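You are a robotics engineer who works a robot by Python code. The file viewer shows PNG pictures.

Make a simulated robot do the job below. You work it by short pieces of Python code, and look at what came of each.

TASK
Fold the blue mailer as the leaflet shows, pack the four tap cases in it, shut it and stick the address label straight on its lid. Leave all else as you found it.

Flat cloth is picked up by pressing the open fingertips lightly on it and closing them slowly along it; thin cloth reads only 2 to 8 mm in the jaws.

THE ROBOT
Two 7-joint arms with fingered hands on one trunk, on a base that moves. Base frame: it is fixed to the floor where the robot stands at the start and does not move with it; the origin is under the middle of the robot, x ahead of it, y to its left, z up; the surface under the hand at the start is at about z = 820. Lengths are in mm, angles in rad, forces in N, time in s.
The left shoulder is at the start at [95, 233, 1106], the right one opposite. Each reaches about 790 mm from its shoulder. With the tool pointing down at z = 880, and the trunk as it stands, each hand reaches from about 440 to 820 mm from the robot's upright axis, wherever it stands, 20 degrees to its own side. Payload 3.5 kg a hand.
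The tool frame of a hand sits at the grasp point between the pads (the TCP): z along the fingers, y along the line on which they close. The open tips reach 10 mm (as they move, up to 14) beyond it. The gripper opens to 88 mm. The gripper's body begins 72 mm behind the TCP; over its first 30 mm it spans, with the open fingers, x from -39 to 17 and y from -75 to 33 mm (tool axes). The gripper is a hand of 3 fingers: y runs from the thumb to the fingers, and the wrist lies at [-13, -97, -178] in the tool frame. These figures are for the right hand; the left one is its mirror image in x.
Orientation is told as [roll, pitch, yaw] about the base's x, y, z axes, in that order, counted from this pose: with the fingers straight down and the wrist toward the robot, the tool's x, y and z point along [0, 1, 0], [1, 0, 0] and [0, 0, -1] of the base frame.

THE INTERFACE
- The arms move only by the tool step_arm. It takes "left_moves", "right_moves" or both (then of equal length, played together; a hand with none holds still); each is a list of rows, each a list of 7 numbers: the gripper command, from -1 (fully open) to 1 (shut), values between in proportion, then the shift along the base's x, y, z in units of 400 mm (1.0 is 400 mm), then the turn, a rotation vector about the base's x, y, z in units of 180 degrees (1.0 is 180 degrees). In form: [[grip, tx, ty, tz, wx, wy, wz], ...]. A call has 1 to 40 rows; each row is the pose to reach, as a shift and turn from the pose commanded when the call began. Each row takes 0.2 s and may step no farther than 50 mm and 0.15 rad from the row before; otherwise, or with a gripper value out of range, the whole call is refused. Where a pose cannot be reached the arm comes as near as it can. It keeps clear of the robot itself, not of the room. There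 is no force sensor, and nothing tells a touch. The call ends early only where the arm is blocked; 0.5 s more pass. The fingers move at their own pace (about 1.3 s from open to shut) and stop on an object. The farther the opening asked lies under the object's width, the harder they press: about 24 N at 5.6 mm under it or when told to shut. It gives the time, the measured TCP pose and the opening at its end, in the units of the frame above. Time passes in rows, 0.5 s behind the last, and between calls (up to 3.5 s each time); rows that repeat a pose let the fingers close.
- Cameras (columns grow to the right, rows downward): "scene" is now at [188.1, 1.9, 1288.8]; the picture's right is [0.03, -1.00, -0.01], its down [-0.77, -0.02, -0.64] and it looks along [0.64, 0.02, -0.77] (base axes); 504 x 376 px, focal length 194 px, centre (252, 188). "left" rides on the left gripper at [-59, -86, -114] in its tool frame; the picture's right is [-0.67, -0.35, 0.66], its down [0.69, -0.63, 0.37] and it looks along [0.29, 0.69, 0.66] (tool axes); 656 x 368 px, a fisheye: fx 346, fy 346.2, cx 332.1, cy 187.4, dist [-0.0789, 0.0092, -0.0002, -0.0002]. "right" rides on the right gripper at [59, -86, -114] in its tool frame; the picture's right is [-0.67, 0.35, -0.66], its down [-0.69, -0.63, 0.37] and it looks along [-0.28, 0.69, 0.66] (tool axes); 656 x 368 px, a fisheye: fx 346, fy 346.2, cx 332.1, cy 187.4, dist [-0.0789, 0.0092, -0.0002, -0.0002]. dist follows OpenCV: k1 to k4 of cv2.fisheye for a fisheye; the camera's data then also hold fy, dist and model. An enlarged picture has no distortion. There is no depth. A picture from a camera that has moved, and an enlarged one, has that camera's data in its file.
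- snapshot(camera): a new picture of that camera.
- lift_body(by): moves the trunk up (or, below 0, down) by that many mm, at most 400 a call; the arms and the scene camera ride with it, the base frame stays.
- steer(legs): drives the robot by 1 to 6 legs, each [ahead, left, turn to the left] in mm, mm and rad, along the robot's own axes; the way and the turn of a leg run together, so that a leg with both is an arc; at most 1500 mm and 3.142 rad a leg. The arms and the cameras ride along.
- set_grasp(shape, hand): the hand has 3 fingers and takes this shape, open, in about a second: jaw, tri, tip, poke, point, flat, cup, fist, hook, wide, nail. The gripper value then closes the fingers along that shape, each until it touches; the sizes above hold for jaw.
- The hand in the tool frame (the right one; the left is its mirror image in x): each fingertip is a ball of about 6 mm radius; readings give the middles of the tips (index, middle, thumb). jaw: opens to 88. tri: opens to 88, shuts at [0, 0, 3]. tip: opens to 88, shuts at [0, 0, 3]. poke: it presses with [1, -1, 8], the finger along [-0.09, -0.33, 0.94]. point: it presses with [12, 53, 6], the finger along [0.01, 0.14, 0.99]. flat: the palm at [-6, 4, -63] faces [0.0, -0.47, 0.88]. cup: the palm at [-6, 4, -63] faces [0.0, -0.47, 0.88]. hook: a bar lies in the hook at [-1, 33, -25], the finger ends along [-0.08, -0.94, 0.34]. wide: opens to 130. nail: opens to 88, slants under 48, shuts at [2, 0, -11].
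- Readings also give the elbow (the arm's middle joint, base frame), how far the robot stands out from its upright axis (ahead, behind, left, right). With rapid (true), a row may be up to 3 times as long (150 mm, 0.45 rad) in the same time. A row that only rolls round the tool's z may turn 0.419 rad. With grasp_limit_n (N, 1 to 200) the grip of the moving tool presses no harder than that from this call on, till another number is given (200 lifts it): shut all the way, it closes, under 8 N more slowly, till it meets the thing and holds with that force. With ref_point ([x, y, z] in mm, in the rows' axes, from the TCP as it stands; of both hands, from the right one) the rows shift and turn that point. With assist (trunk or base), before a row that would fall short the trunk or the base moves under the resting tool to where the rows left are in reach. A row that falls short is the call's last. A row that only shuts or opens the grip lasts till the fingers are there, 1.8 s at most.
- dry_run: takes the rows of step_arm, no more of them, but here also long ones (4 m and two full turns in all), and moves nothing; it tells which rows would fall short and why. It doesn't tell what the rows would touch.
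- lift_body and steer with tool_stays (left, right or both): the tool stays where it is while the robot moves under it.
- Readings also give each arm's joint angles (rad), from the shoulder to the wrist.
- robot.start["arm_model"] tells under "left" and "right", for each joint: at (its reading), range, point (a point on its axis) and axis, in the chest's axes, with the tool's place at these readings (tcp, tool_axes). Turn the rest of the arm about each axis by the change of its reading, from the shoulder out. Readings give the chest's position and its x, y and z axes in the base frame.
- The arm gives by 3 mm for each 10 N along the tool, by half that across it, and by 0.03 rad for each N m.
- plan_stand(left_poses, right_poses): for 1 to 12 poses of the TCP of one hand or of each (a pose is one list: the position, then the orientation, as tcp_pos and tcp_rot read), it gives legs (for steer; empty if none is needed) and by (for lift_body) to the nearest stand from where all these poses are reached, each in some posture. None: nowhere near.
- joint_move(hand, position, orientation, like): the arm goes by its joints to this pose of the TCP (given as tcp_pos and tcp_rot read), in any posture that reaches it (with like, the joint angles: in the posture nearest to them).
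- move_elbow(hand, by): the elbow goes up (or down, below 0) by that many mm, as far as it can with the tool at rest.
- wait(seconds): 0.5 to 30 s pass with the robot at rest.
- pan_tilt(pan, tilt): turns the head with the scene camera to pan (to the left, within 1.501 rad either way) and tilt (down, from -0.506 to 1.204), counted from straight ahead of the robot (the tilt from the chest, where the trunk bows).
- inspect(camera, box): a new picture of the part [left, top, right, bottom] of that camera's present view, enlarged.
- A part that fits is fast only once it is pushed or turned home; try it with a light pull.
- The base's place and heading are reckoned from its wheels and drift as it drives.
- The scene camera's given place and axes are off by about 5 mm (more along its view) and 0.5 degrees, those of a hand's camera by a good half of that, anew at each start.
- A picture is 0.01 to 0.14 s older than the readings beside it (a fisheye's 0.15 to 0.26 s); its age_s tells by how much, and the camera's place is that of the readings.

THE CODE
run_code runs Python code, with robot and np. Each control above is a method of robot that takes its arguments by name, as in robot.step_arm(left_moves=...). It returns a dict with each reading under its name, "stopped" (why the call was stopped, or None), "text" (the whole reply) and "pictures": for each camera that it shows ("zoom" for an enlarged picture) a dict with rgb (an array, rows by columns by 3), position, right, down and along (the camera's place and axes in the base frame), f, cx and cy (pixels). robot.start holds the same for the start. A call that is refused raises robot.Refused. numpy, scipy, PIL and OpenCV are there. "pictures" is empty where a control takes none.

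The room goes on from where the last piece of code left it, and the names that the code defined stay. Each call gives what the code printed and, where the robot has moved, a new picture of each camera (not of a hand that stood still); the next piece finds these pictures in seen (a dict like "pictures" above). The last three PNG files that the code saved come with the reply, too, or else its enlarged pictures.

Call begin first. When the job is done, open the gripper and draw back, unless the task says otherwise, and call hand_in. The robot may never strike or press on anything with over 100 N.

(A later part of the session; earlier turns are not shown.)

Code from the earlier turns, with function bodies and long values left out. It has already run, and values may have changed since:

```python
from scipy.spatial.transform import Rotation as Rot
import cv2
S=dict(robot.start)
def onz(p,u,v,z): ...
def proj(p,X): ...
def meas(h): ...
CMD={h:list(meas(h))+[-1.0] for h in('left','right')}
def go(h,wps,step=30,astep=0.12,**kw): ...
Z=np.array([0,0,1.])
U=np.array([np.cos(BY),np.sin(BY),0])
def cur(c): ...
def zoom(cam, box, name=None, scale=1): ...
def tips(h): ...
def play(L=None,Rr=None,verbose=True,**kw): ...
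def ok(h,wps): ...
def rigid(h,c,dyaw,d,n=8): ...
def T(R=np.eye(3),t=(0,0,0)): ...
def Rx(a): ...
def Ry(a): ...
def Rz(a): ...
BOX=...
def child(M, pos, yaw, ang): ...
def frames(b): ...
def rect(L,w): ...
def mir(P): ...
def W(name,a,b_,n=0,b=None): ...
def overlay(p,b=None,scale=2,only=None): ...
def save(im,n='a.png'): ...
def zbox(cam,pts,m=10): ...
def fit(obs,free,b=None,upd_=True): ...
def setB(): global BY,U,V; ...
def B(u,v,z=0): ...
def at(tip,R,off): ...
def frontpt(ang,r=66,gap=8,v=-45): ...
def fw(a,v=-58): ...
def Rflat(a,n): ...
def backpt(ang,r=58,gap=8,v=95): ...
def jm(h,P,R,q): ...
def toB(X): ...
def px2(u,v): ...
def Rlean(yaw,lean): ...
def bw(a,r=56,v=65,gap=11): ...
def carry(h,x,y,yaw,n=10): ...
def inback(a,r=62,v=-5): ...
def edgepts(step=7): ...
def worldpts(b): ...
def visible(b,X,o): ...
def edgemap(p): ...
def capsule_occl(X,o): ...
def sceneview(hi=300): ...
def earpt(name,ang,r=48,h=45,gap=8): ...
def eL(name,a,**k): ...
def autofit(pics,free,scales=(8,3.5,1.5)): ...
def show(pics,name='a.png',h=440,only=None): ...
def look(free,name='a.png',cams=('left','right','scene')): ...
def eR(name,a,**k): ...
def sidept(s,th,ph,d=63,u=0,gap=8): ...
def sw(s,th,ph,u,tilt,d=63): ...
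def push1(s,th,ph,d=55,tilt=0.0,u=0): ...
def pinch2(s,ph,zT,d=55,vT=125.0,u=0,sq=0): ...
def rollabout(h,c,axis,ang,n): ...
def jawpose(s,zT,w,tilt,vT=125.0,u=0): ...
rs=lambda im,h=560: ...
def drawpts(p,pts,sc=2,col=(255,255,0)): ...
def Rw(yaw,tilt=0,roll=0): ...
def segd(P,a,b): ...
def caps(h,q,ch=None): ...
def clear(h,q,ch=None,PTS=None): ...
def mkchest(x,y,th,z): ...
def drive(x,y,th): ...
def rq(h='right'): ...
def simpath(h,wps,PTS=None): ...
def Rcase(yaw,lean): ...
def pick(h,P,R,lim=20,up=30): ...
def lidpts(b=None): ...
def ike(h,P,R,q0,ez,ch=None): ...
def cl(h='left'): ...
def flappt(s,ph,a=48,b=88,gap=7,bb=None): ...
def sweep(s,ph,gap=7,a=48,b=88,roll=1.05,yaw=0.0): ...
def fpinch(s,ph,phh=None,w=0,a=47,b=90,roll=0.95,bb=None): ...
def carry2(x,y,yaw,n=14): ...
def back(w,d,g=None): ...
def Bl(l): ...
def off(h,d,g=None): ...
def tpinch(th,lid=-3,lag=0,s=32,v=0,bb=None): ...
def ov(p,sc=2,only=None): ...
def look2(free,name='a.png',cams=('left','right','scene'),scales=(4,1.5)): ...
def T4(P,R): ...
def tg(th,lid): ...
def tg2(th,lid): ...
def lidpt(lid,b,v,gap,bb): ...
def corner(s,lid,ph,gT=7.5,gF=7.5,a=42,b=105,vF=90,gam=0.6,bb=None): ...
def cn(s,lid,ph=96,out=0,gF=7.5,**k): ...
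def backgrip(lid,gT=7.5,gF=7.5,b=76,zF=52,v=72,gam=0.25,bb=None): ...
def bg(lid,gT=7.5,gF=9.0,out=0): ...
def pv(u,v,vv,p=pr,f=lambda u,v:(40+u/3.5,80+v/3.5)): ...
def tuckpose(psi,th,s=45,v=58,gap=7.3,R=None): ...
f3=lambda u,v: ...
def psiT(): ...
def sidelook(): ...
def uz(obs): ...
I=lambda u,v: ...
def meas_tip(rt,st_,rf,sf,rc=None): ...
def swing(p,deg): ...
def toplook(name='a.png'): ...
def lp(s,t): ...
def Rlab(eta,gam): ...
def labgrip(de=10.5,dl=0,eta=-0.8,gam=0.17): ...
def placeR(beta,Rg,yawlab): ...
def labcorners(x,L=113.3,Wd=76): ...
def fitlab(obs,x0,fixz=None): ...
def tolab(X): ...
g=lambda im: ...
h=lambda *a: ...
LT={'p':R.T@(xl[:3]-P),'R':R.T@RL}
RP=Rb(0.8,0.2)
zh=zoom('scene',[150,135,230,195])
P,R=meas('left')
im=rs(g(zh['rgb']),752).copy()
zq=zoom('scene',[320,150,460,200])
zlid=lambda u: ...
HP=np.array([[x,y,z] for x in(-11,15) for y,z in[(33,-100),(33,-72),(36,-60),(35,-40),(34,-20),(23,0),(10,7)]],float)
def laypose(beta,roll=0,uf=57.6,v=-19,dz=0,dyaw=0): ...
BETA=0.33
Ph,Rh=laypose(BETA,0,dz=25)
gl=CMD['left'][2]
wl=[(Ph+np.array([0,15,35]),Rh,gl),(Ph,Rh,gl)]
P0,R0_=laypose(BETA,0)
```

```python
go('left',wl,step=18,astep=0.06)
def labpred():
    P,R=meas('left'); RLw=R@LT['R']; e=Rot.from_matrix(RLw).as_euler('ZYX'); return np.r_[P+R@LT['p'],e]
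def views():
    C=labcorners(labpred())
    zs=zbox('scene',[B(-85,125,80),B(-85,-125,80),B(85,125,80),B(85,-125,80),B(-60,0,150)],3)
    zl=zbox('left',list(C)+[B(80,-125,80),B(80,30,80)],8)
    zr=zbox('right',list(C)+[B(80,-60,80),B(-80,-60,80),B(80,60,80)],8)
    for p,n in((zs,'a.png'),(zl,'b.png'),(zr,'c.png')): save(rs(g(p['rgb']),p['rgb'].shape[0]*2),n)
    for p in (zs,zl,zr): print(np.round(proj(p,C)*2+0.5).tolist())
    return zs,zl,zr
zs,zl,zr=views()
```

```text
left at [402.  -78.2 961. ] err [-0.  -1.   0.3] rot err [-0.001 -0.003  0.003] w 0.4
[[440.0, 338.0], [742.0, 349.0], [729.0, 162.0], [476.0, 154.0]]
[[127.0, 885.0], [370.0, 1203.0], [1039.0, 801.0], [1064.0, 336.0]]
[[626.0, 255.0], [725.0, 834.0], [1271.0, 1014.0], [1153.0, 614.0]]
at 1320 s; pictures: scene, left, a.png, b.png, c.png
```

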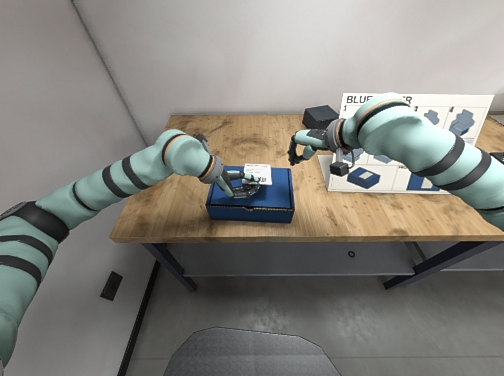

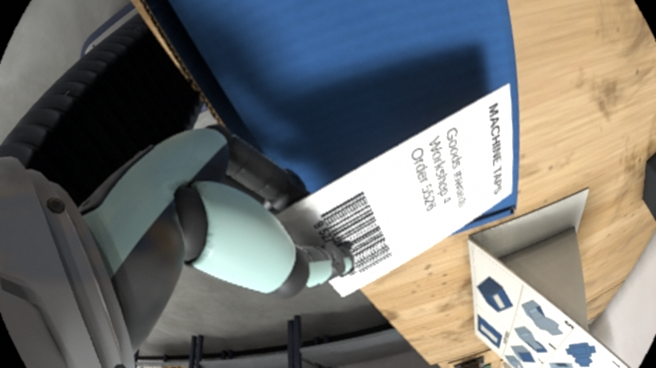

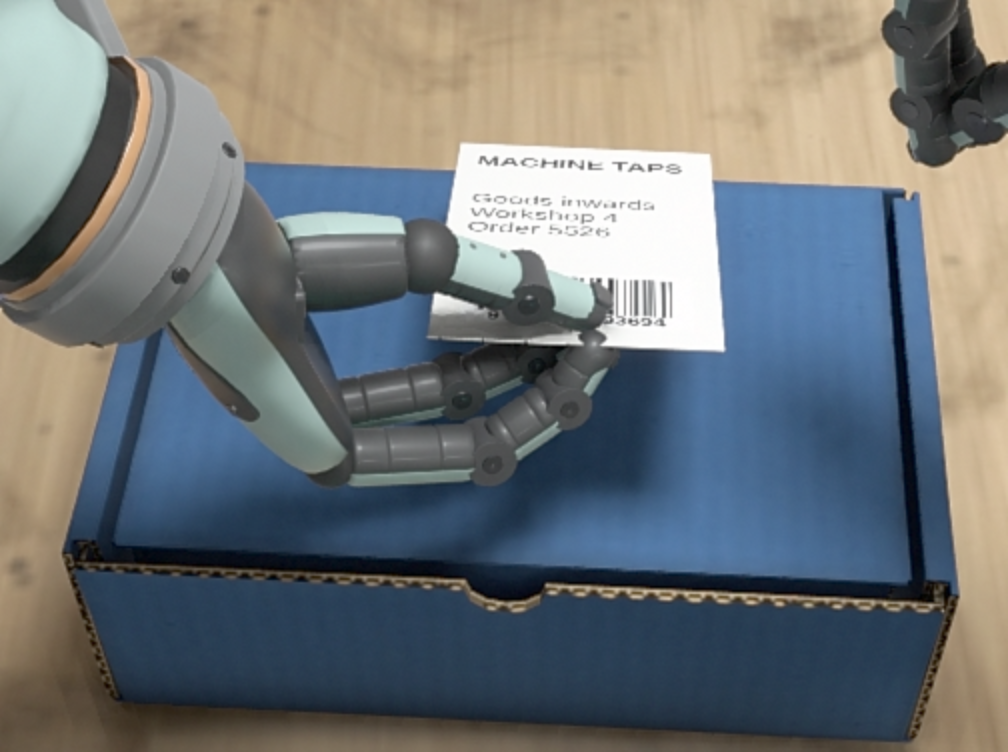

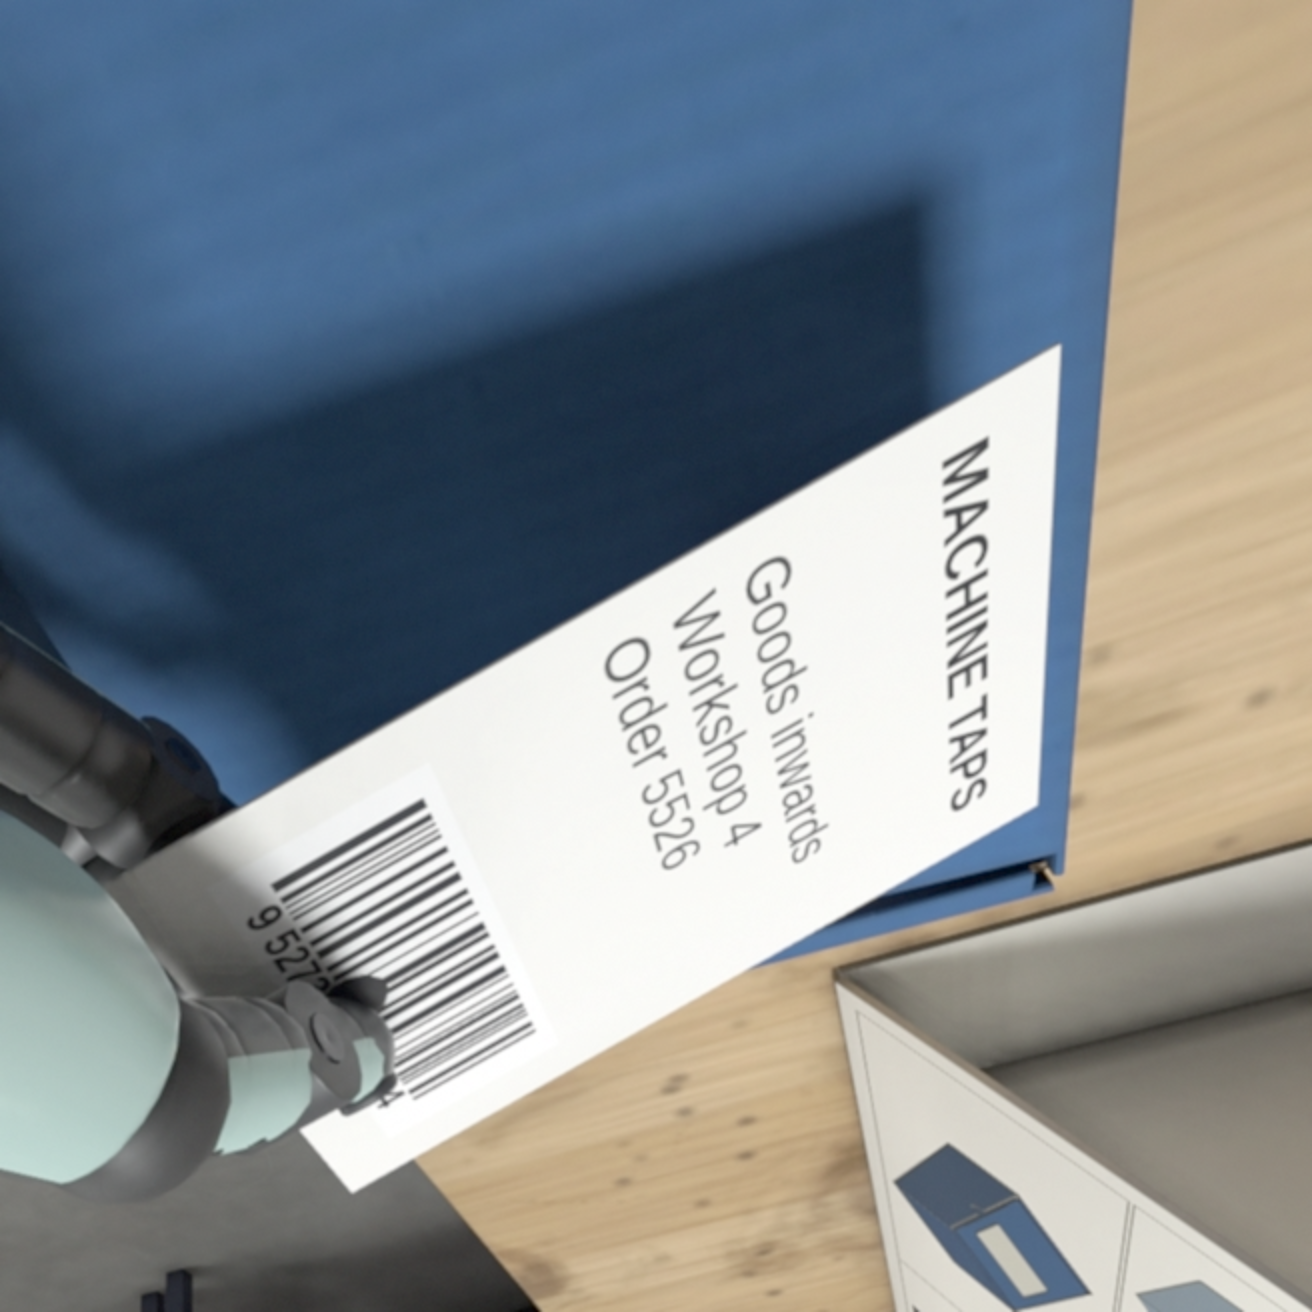

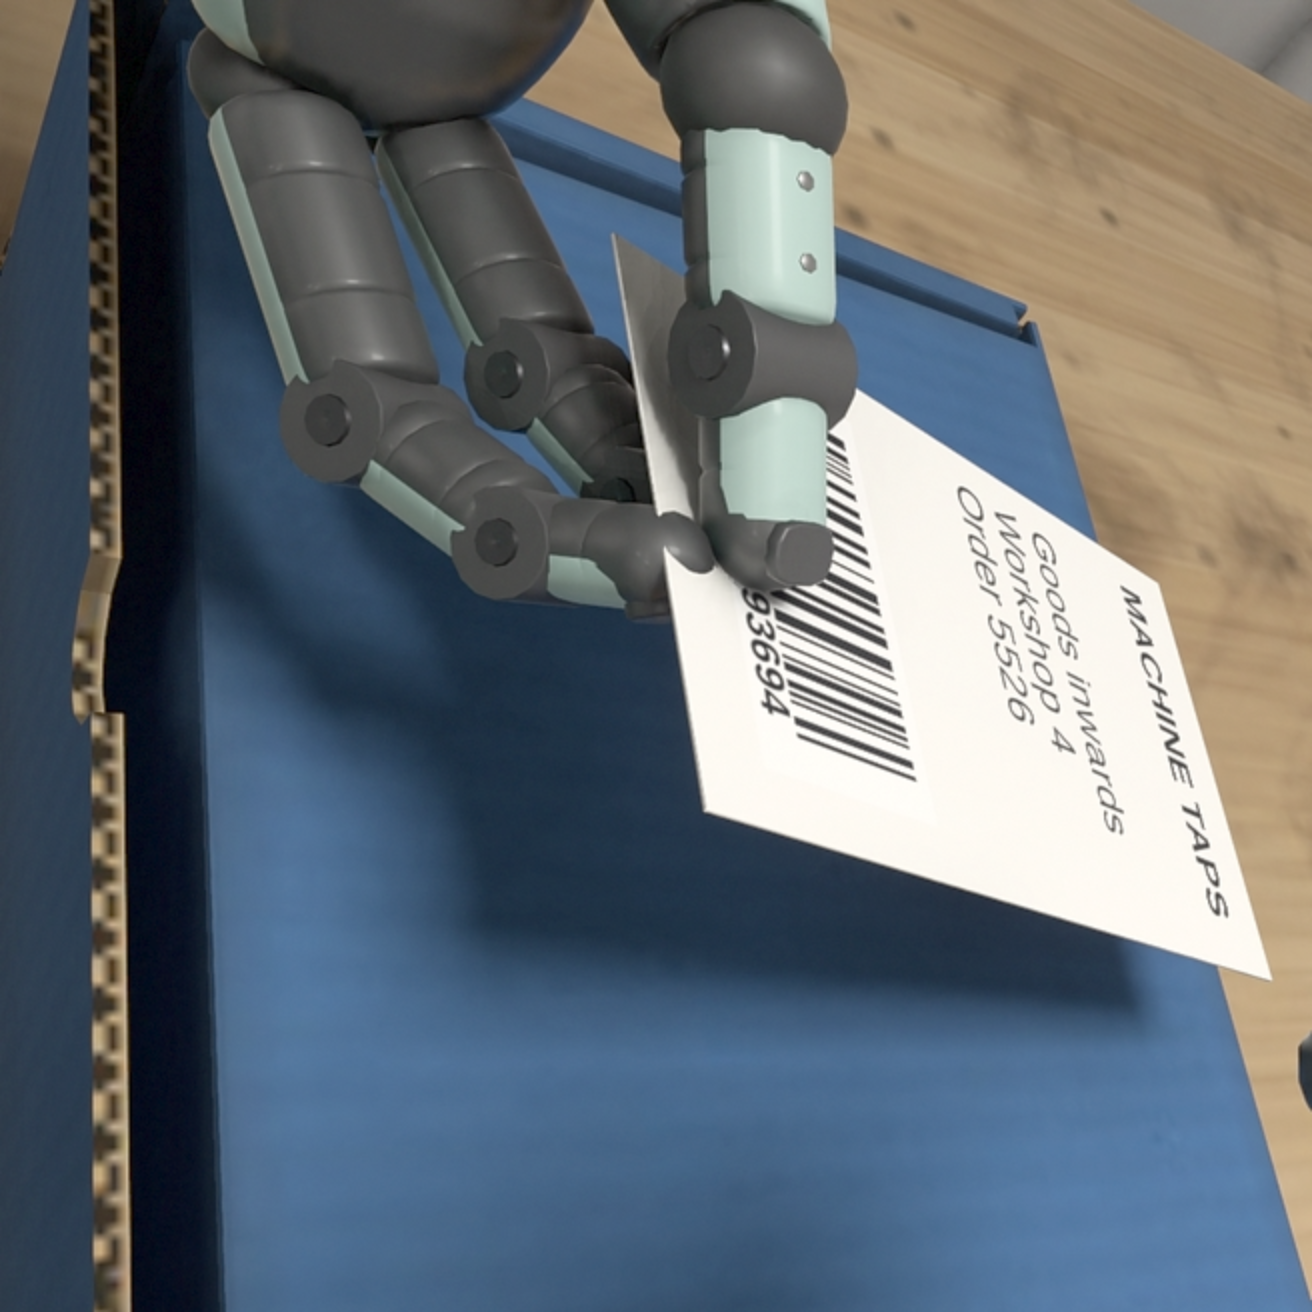

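```python
obs=[(zs,[h(427,338),h(724,351),h(710,154),h(462,143)]),(zl,[None,h(354,1193),h(1038,805),h(1061,344)]),(zr,[h(613,233),h(705,812),h(1272,981),h(1158,582)])]
xl=fitlab(obs,labpred()); print('pred',np.round(labpred(),3))
print([toB(c) for c in labcorners(xl)])
for o in obs: 
    try:
        x=fitlab([o],xl); print([toB(c).tolist() for c in labcorners(x)])
    except Exception as e: print(e)
for nm,p,uv,z in [('s back L',zs,(246,163),80),('s back R',zs,(886,187),80),('s lid FL',zs,(114,544),74),('s lid FR',zs,(910,584),74),('s FL bot',zs,(118,700),-1),('s FR bot',zs,(912,740),-1),('s top FR',zs,(958,595),80),('s top FL',zs,(62,554),80),
  ('l back',zl,(1133,5),80),('l back R',zl,(1064,860),80),('r back L',zr,(1038,345),80),('r back',zr,(1305,1290),80),('r front L',zr,(183,45),74),('r front',zr,(222,1305),74)]:
    print(nm,toB(onz(p,*h(*uv),822.5+z)))
```

```text
[ 3.93155e+02 -7.80560e+01  9.64418e+02  3.30000e-02  2.98000e-01
  1.70000e-02] rms 0.69
pred [ 3.95103e+02 -8.10550e+01  9.63739e+02  2.30000e-02  3.27000e-01
 -1.00000e-03]
[array([-51.8,  21. , 142.5]), array([-51.3, -55. , 141.3]), array([ 57. , -53.7, 108.1]), array([ 56.5,  22.3, 109.3])]
[ 4.01085e+02 -7.68040e+01  9.56370e+02  3.40000e-02  2.88000e-01
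  1.60000e-02] rms 0.07
[[-43.9, 22.1, 134.5], [-43.3, -53.9, 133.3], [65.4, -52.5, 101.1], [64.8, 23.5, 102.3]]
[ 3.92130e+02 -8.16210e+01  9.62355e+02  4.50000e-02  2.87000e-01
  2.40000e-02] rms 0.0
[[-53.3, 17.5, 140.7], [-52.0, -58.5, 139.0], [56.7, -55.9, 106.9], [55.4, 20.1, 108.6]]
[ 3.94511e+02 -7.73480e+01  9.62236e+02  3.50000e-02  2.93000e-01
  2.10000e-02] rms 0.01
[[-50.5, 21.7, 140.5], [-49.8, -54.3, 139.0], [58.6, -52.7, 106.3], [58.0, 23.3, 107.8]]
s back L [76.  94.4 80. ]
s back R [  75.8 -109.1   80. ]
s lid FL [-70.3 108.6  74. ]
s lid FR [ -71.4 -107.8   74. ]
s FL bot [-74.9 119.4  -1. ]
s FR bot [ -75.1 -118.8   -1. ]
s top FR [ -78.4 -119.    80. ]
s top FL [-78.6 120.1  80. ]
l back [75.1 37.8 80. ]
l back R [  75.5 -110.2   80. ]
r back L [ 74.1 106.7  80. ]
r back [ 74.1 -95.3  80. ]
r front L [-72.  106.6  74. ]
r front [-72.5 -79.6  74. ]
at 1320 s; pictures: none, as the robot has not moved
```

```python
P,R=meas('left'); RL=Rz(xl[3])@Ry(xl[4])@Rx(xl[5])
LT={'p':R.T@(xl[:3]-P),'R':R.T@RL}
BETA=0.32
Ph,Rh=laypose(BETA,0,uf=57,v=-19,dz=4)
Q=np.array([toB(Ph+Rh@p) for p in HP]); print(Q[:,2].min())
go('left',[(Ph+np.array([0,1,0]),Rh,1.0)],step=8,astep=0.03)
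go('right',[(B(40,-45,140),RP,1.0)],step=30)
zs,zl,zr=views()
```

```text
83.5
left at [403.7 -80.1 937.8] err [ 0.8 -0.8  0.1] rot err [-0.002  0.     0.002] w 0.6
right at [ 484.3 -105.7  963. ] err [-0.9 -1.5  0.5] rot err [-0.001  0.001  0.006] w 0.0
[[439.0, 395.0], [731.0, 407.0], [721.0, 213.0], [475.0, 204.0]]
[[50.0, 840.0], [296.0, 1146.0], [968.0, 761.0], [1004.0, 296.0]]
[[654.0, 272.0], [637.0, 856.0], [1229.0, 788.0], [1156.0, 492.0]]
at 1322 s; pictures: scene, right, left, a.png, b.png, c.png
```

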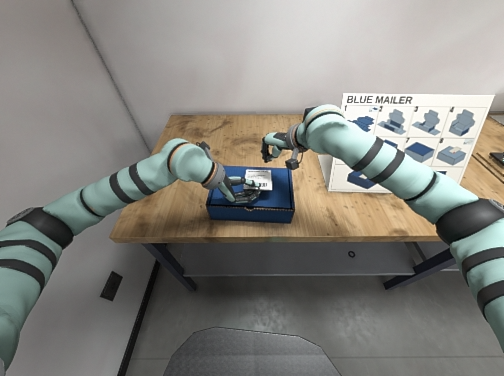

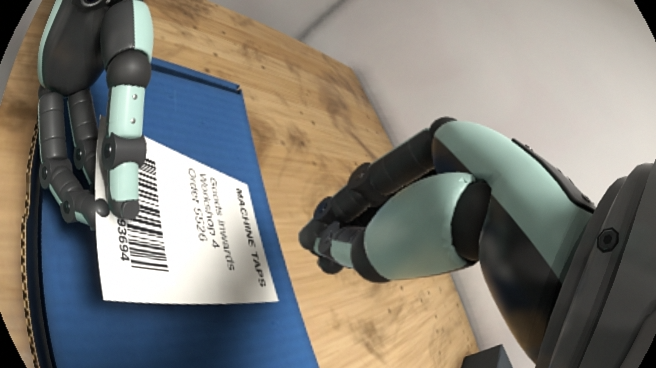

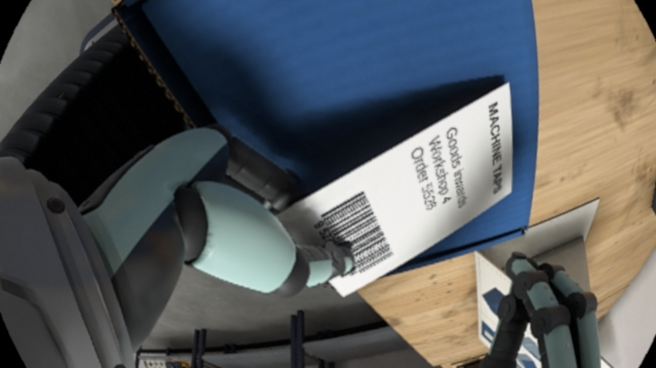

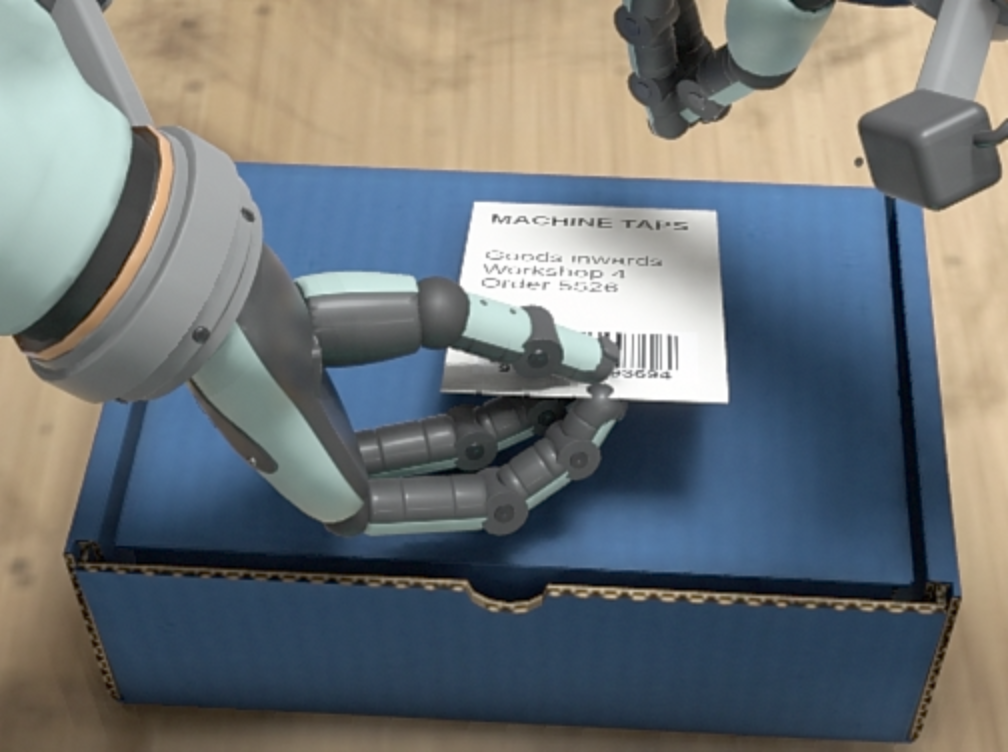

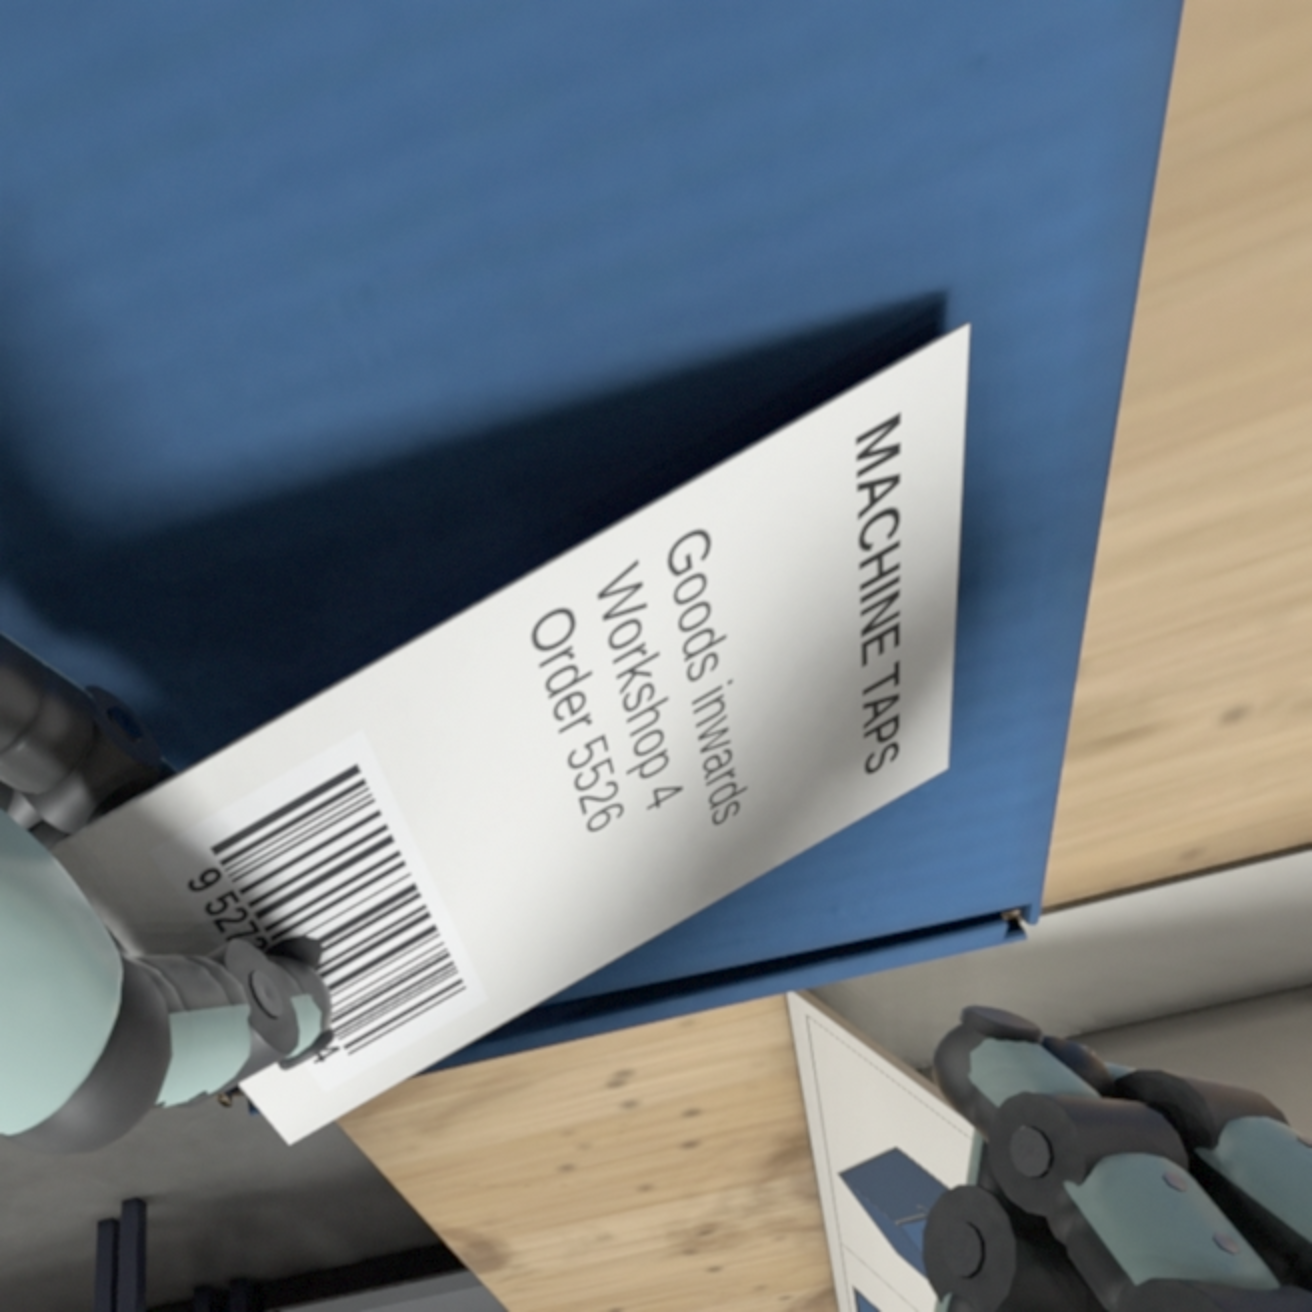

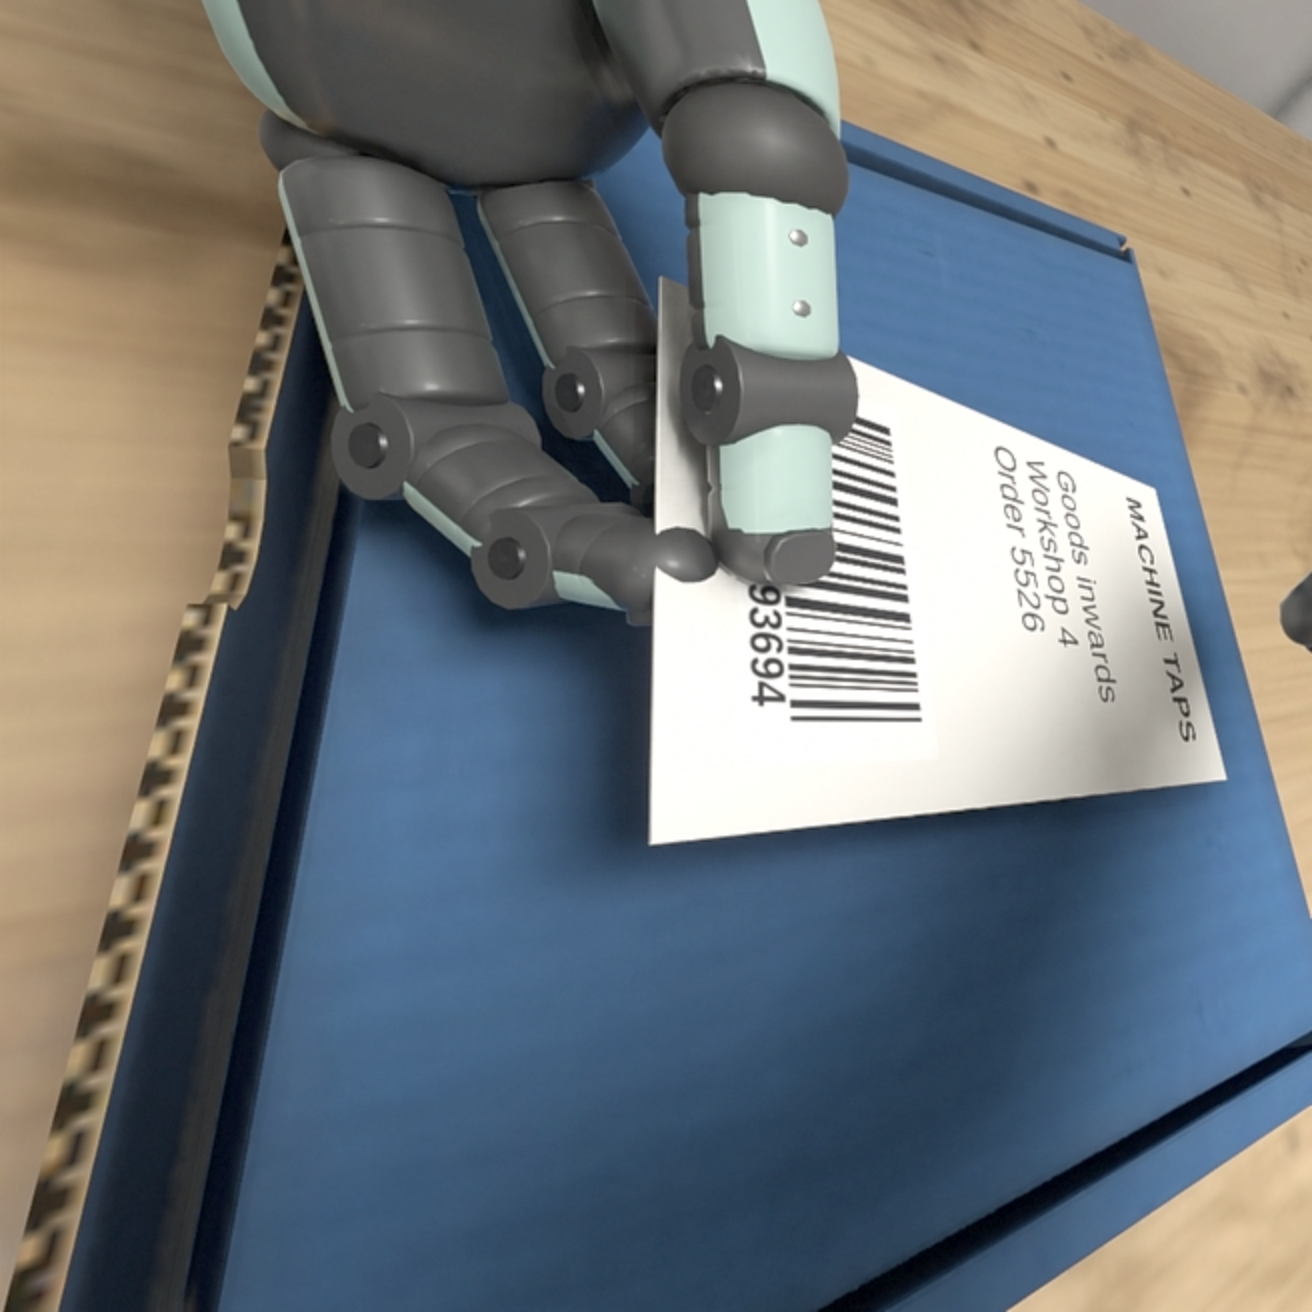

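```python
obs=[(zs,[h(440,391),h(729,403),h(717,211),h(473,201)]),(zl,[None,h(290,1145),h(948,768),h(970,323)]),(zr,[h(661,277),h(650,845),h(1227,779),h(1156,490)])]
xl=fitlab(obs,labpred()); print('pred',np.round(labpred(),3))
print([toB(c) for c in labcorners(xl)])
for o in obs:
    x=fitlab([o],xl); print([toB(c).tolist() for c in labcorners(x)])
print(np.round(S['right_fingertips'],1), [toB(t) for t in tips('right')])
```

```text
[ 3.94165e+02 -7.95710e+01  9.43175e+02  2.40000e-02  3.27000e-01
  4.00000e-03] rms 0.93
pred [ 3.94733e+02 -7.96360e+01  9.41706e+02  2.10000e-02  3.20000e-01
 -1.00000e-03]
[array([-50.6,  19.5, 120.8]), array([-50.5, -56.5, 120.5]), array([ 56.8, -56.2,  84.2]), array([56.7, 19.8, 84.5])]
[ 3.98678e+02 -7.92680e+01  9.38671e+02  2.80000e-02  3.17000e-01
  7.00000e-03] rms 0.06
[[-46.2, 19.7, 116.4], [-45.8, -56.3, 115.9], [61.8, -55.5, 80.5], [61.4, 20.5, 81.1]]
[ 3.92221e+02 -8.36010e+01  9.39784e+02  3.40000e-02  3.14000e-01
  9.00000e-03] rms 0.0
[[-52.9, 15.5, 117.6], [-52.2, -60.5, 117.0], [55.6, -59.1, 82.0], [54.8, 16.9, 82.6]]
[ 3.96145e+02 -7.81220e+01  9.39184e+02  2.50000e-02  3.13000e-01
  4.00000e-03] rms 0.12
[[-48.6, 20.9, 116.8], [-48.4, -55.1, 116.6], [59.4, -54.7, 81.7], [59.2, 21.3, 82.0]]
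[[ 6.7  3.2  2.1]
 [-8.   0.   1.7]
 [ 0.4  4.2  0. ]] [array([ 36.7, -39.3, 139.1]), array([ 45. , -51.8, 138.8]), array([ 41.6, -43.3, 141.3])]
at 1322 s; pictures: none, as the robot has not moved
```

```python
go('left',[off('left',[0,0,-4])],step=3)
go('right',[(B(50.5,-23,112),RP,1.0),(B(51,-23,94),RP,1.0)],step=12)
print([toB(t) for t in tips('right')])
zs,zl,zr=views()
```

```text
left at [403.2 -79.2 933.4] err [ 0.3  0.1 -0.3] rot err [-0.001  0.     0.001] w 0.6
right at [494.4 -82.6 917.1] err [-1.4 -0.7  0.6] rot err [-0.001 -0.001  0.004] w 0.0
[array([ 47.3, -16.4,  93.2]), array([ 55.6, -29. ,  92.9]), array([ 52.2, -20.4,  95.4])]
[[437.0, 407.0], [727.0, 419.0], [717.0, 225.0], [473.0, 216.0]]
[[51.0, 820.0], [296.0, 1118.0], [951.0, 744.0], [981.0, 291.0]]
[[573.0, 119.0], [546.0, 674.0], [992.0, 519.0], [929.0, 311.0]]
at 1325 s; pictures: scene, right, left, a.png, b.png, c.png
```

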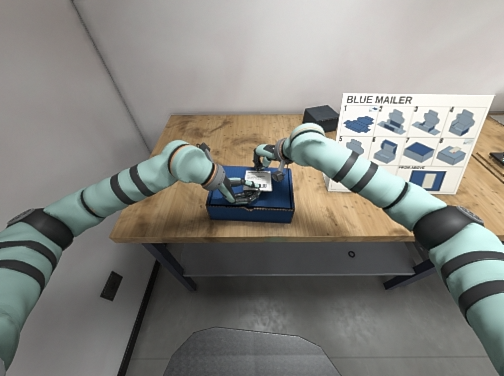

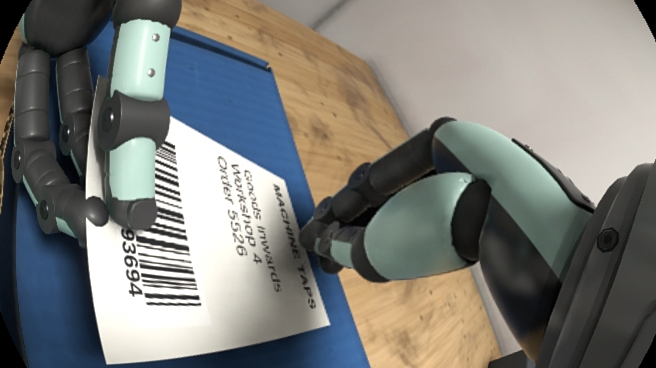

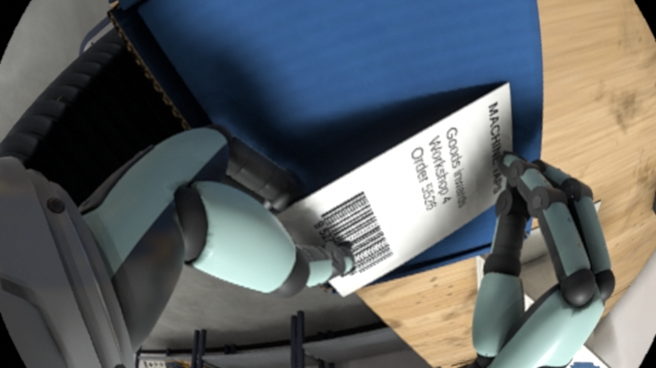

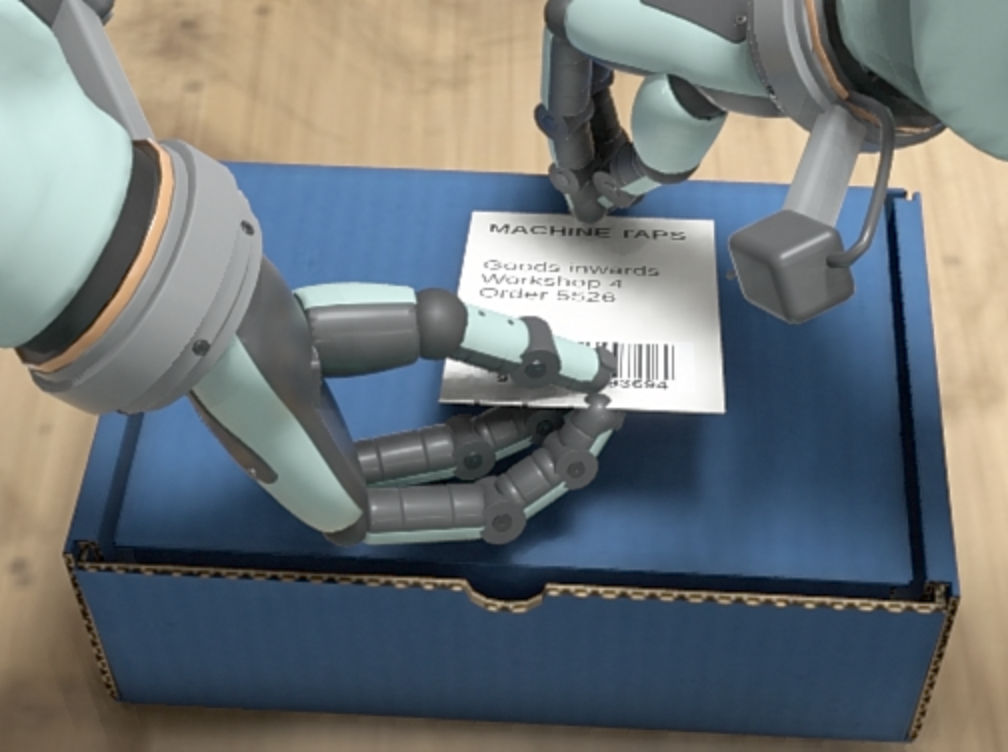

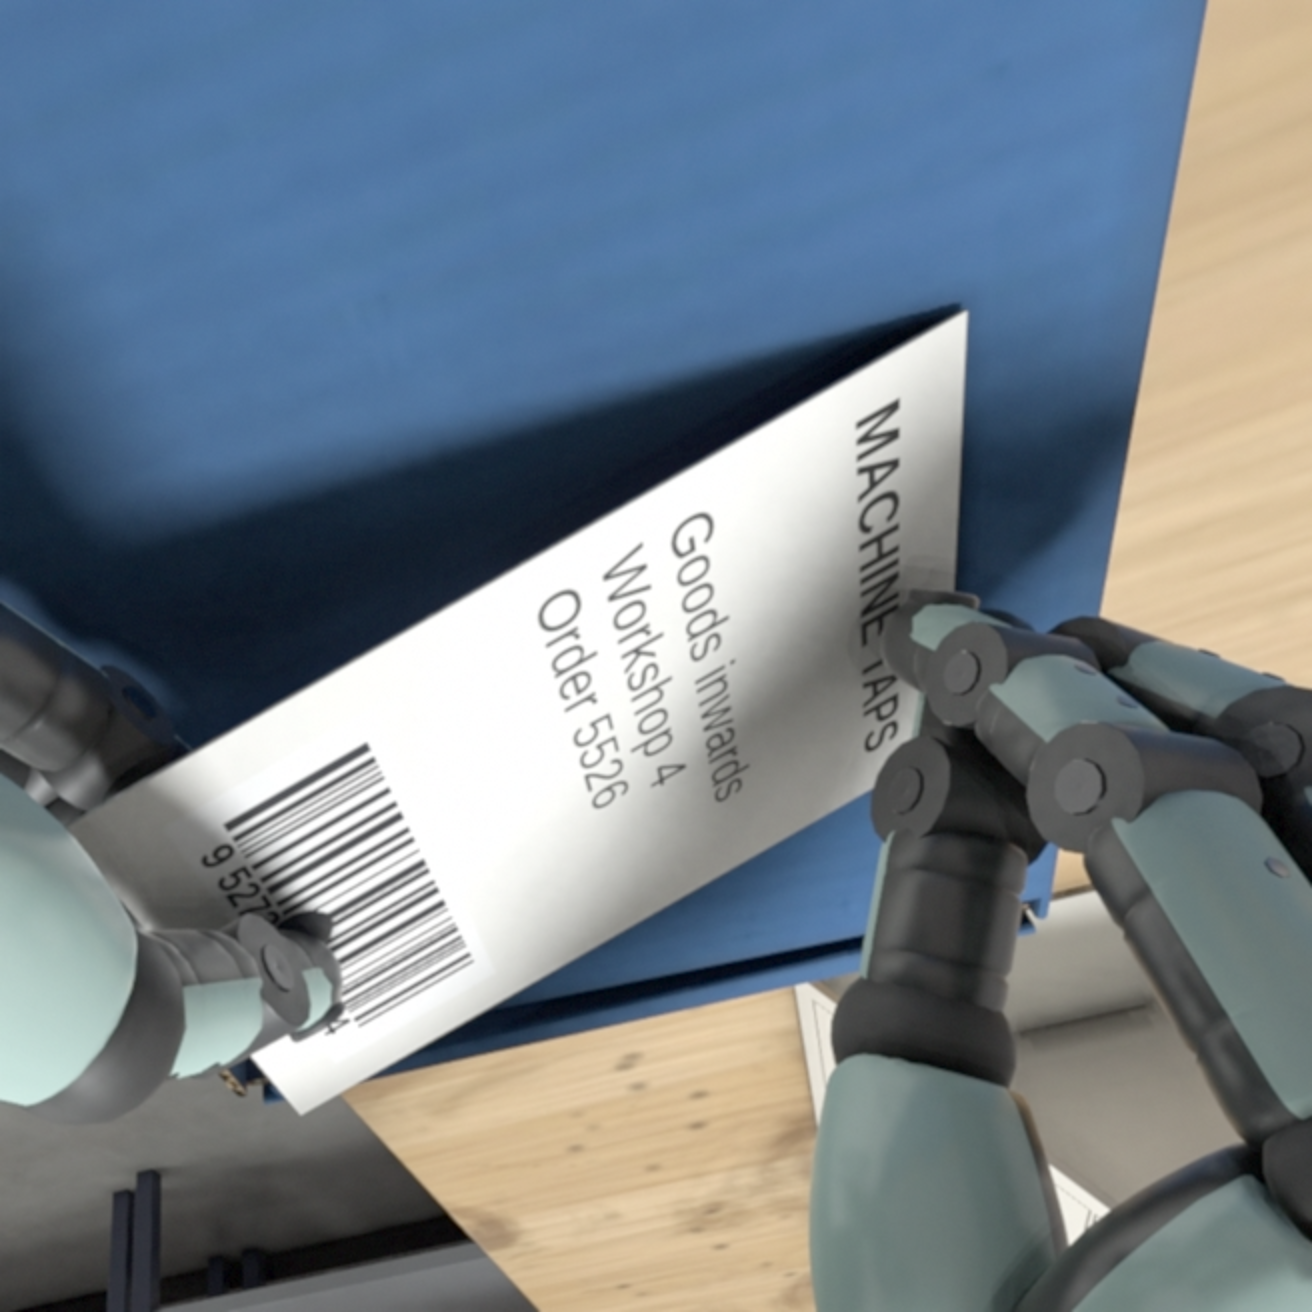

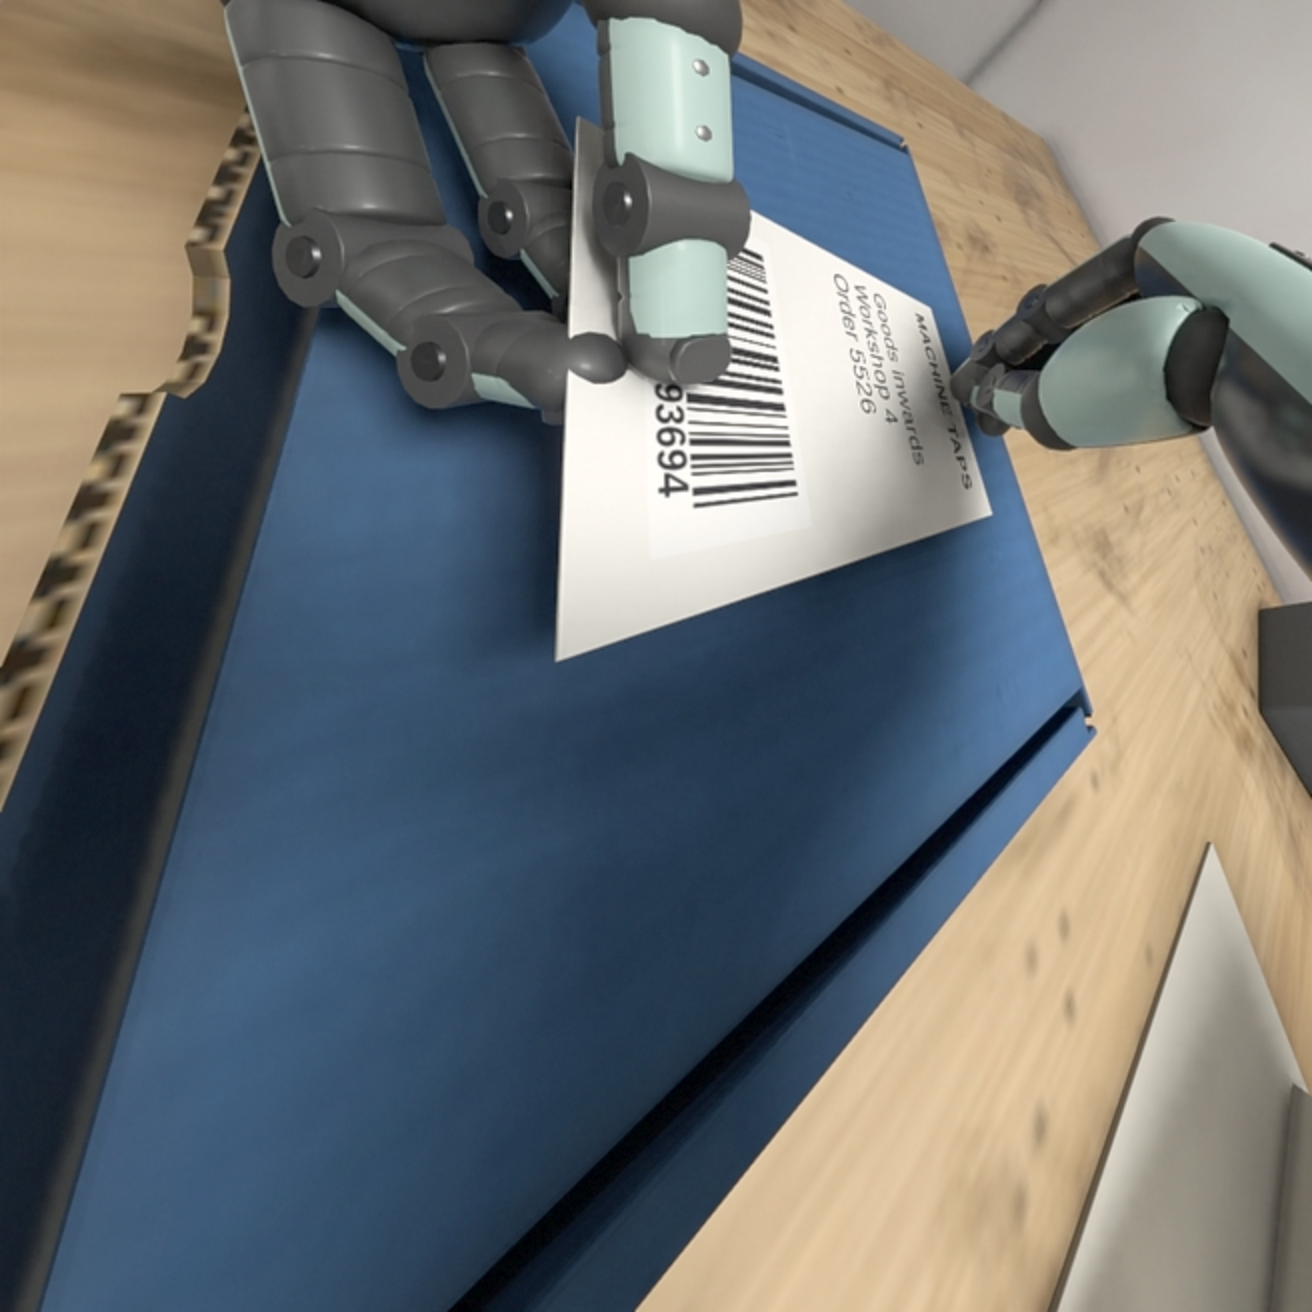

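```python
zq=zoom('scene',[385,150,470,200]); save(rs(zq['rgb'],752),'a.png')
```

```text
at 1325 s; pictures: a.png
```

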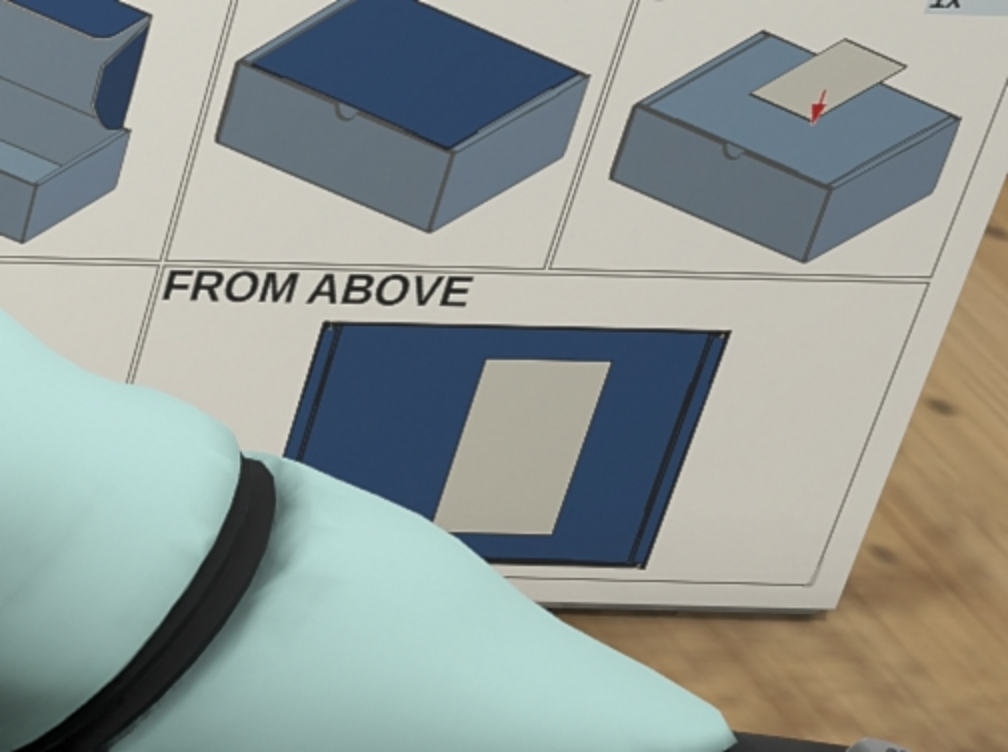

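```python
go('left',[off('left',[0,0,-1])],step=3)
go('right',[(B(50.5,-23,87.5),RP,1.0)],step=2.5)
print([toB(t) for t in tips('right')])
zs,zl,zr=views()
```

```text
left at [403.4 -78.7 933. ] err [0.5 0.6 0.3] rot err [-0.001  0.     0.001] w 0.6
right at [495.1 -82.6 911.2] err [-0.2 -0.7  1.2] rot err [0.001 0.    0.005] w 0.0
[array([ 47.9, -16.5,  87.3]), array([ 56.3, -29. ,  87. ]), array([ 52.9, -20.4,  89.5])]
[[439.0, 405.0], [729.0, 417.0], [718.0, 223.0], [475.0, 214.0]]
[[47.0, 824.0], [287.0, 1124.0], [945.0, 747.0], [981.0, 290.0]]
[[385.0, 511.0], [372.0, 892.0], [664.0, 788.0], [620.0, 648.0]]
at 1326 s; pictures: scene, right, a.png, b.png, c.png
```

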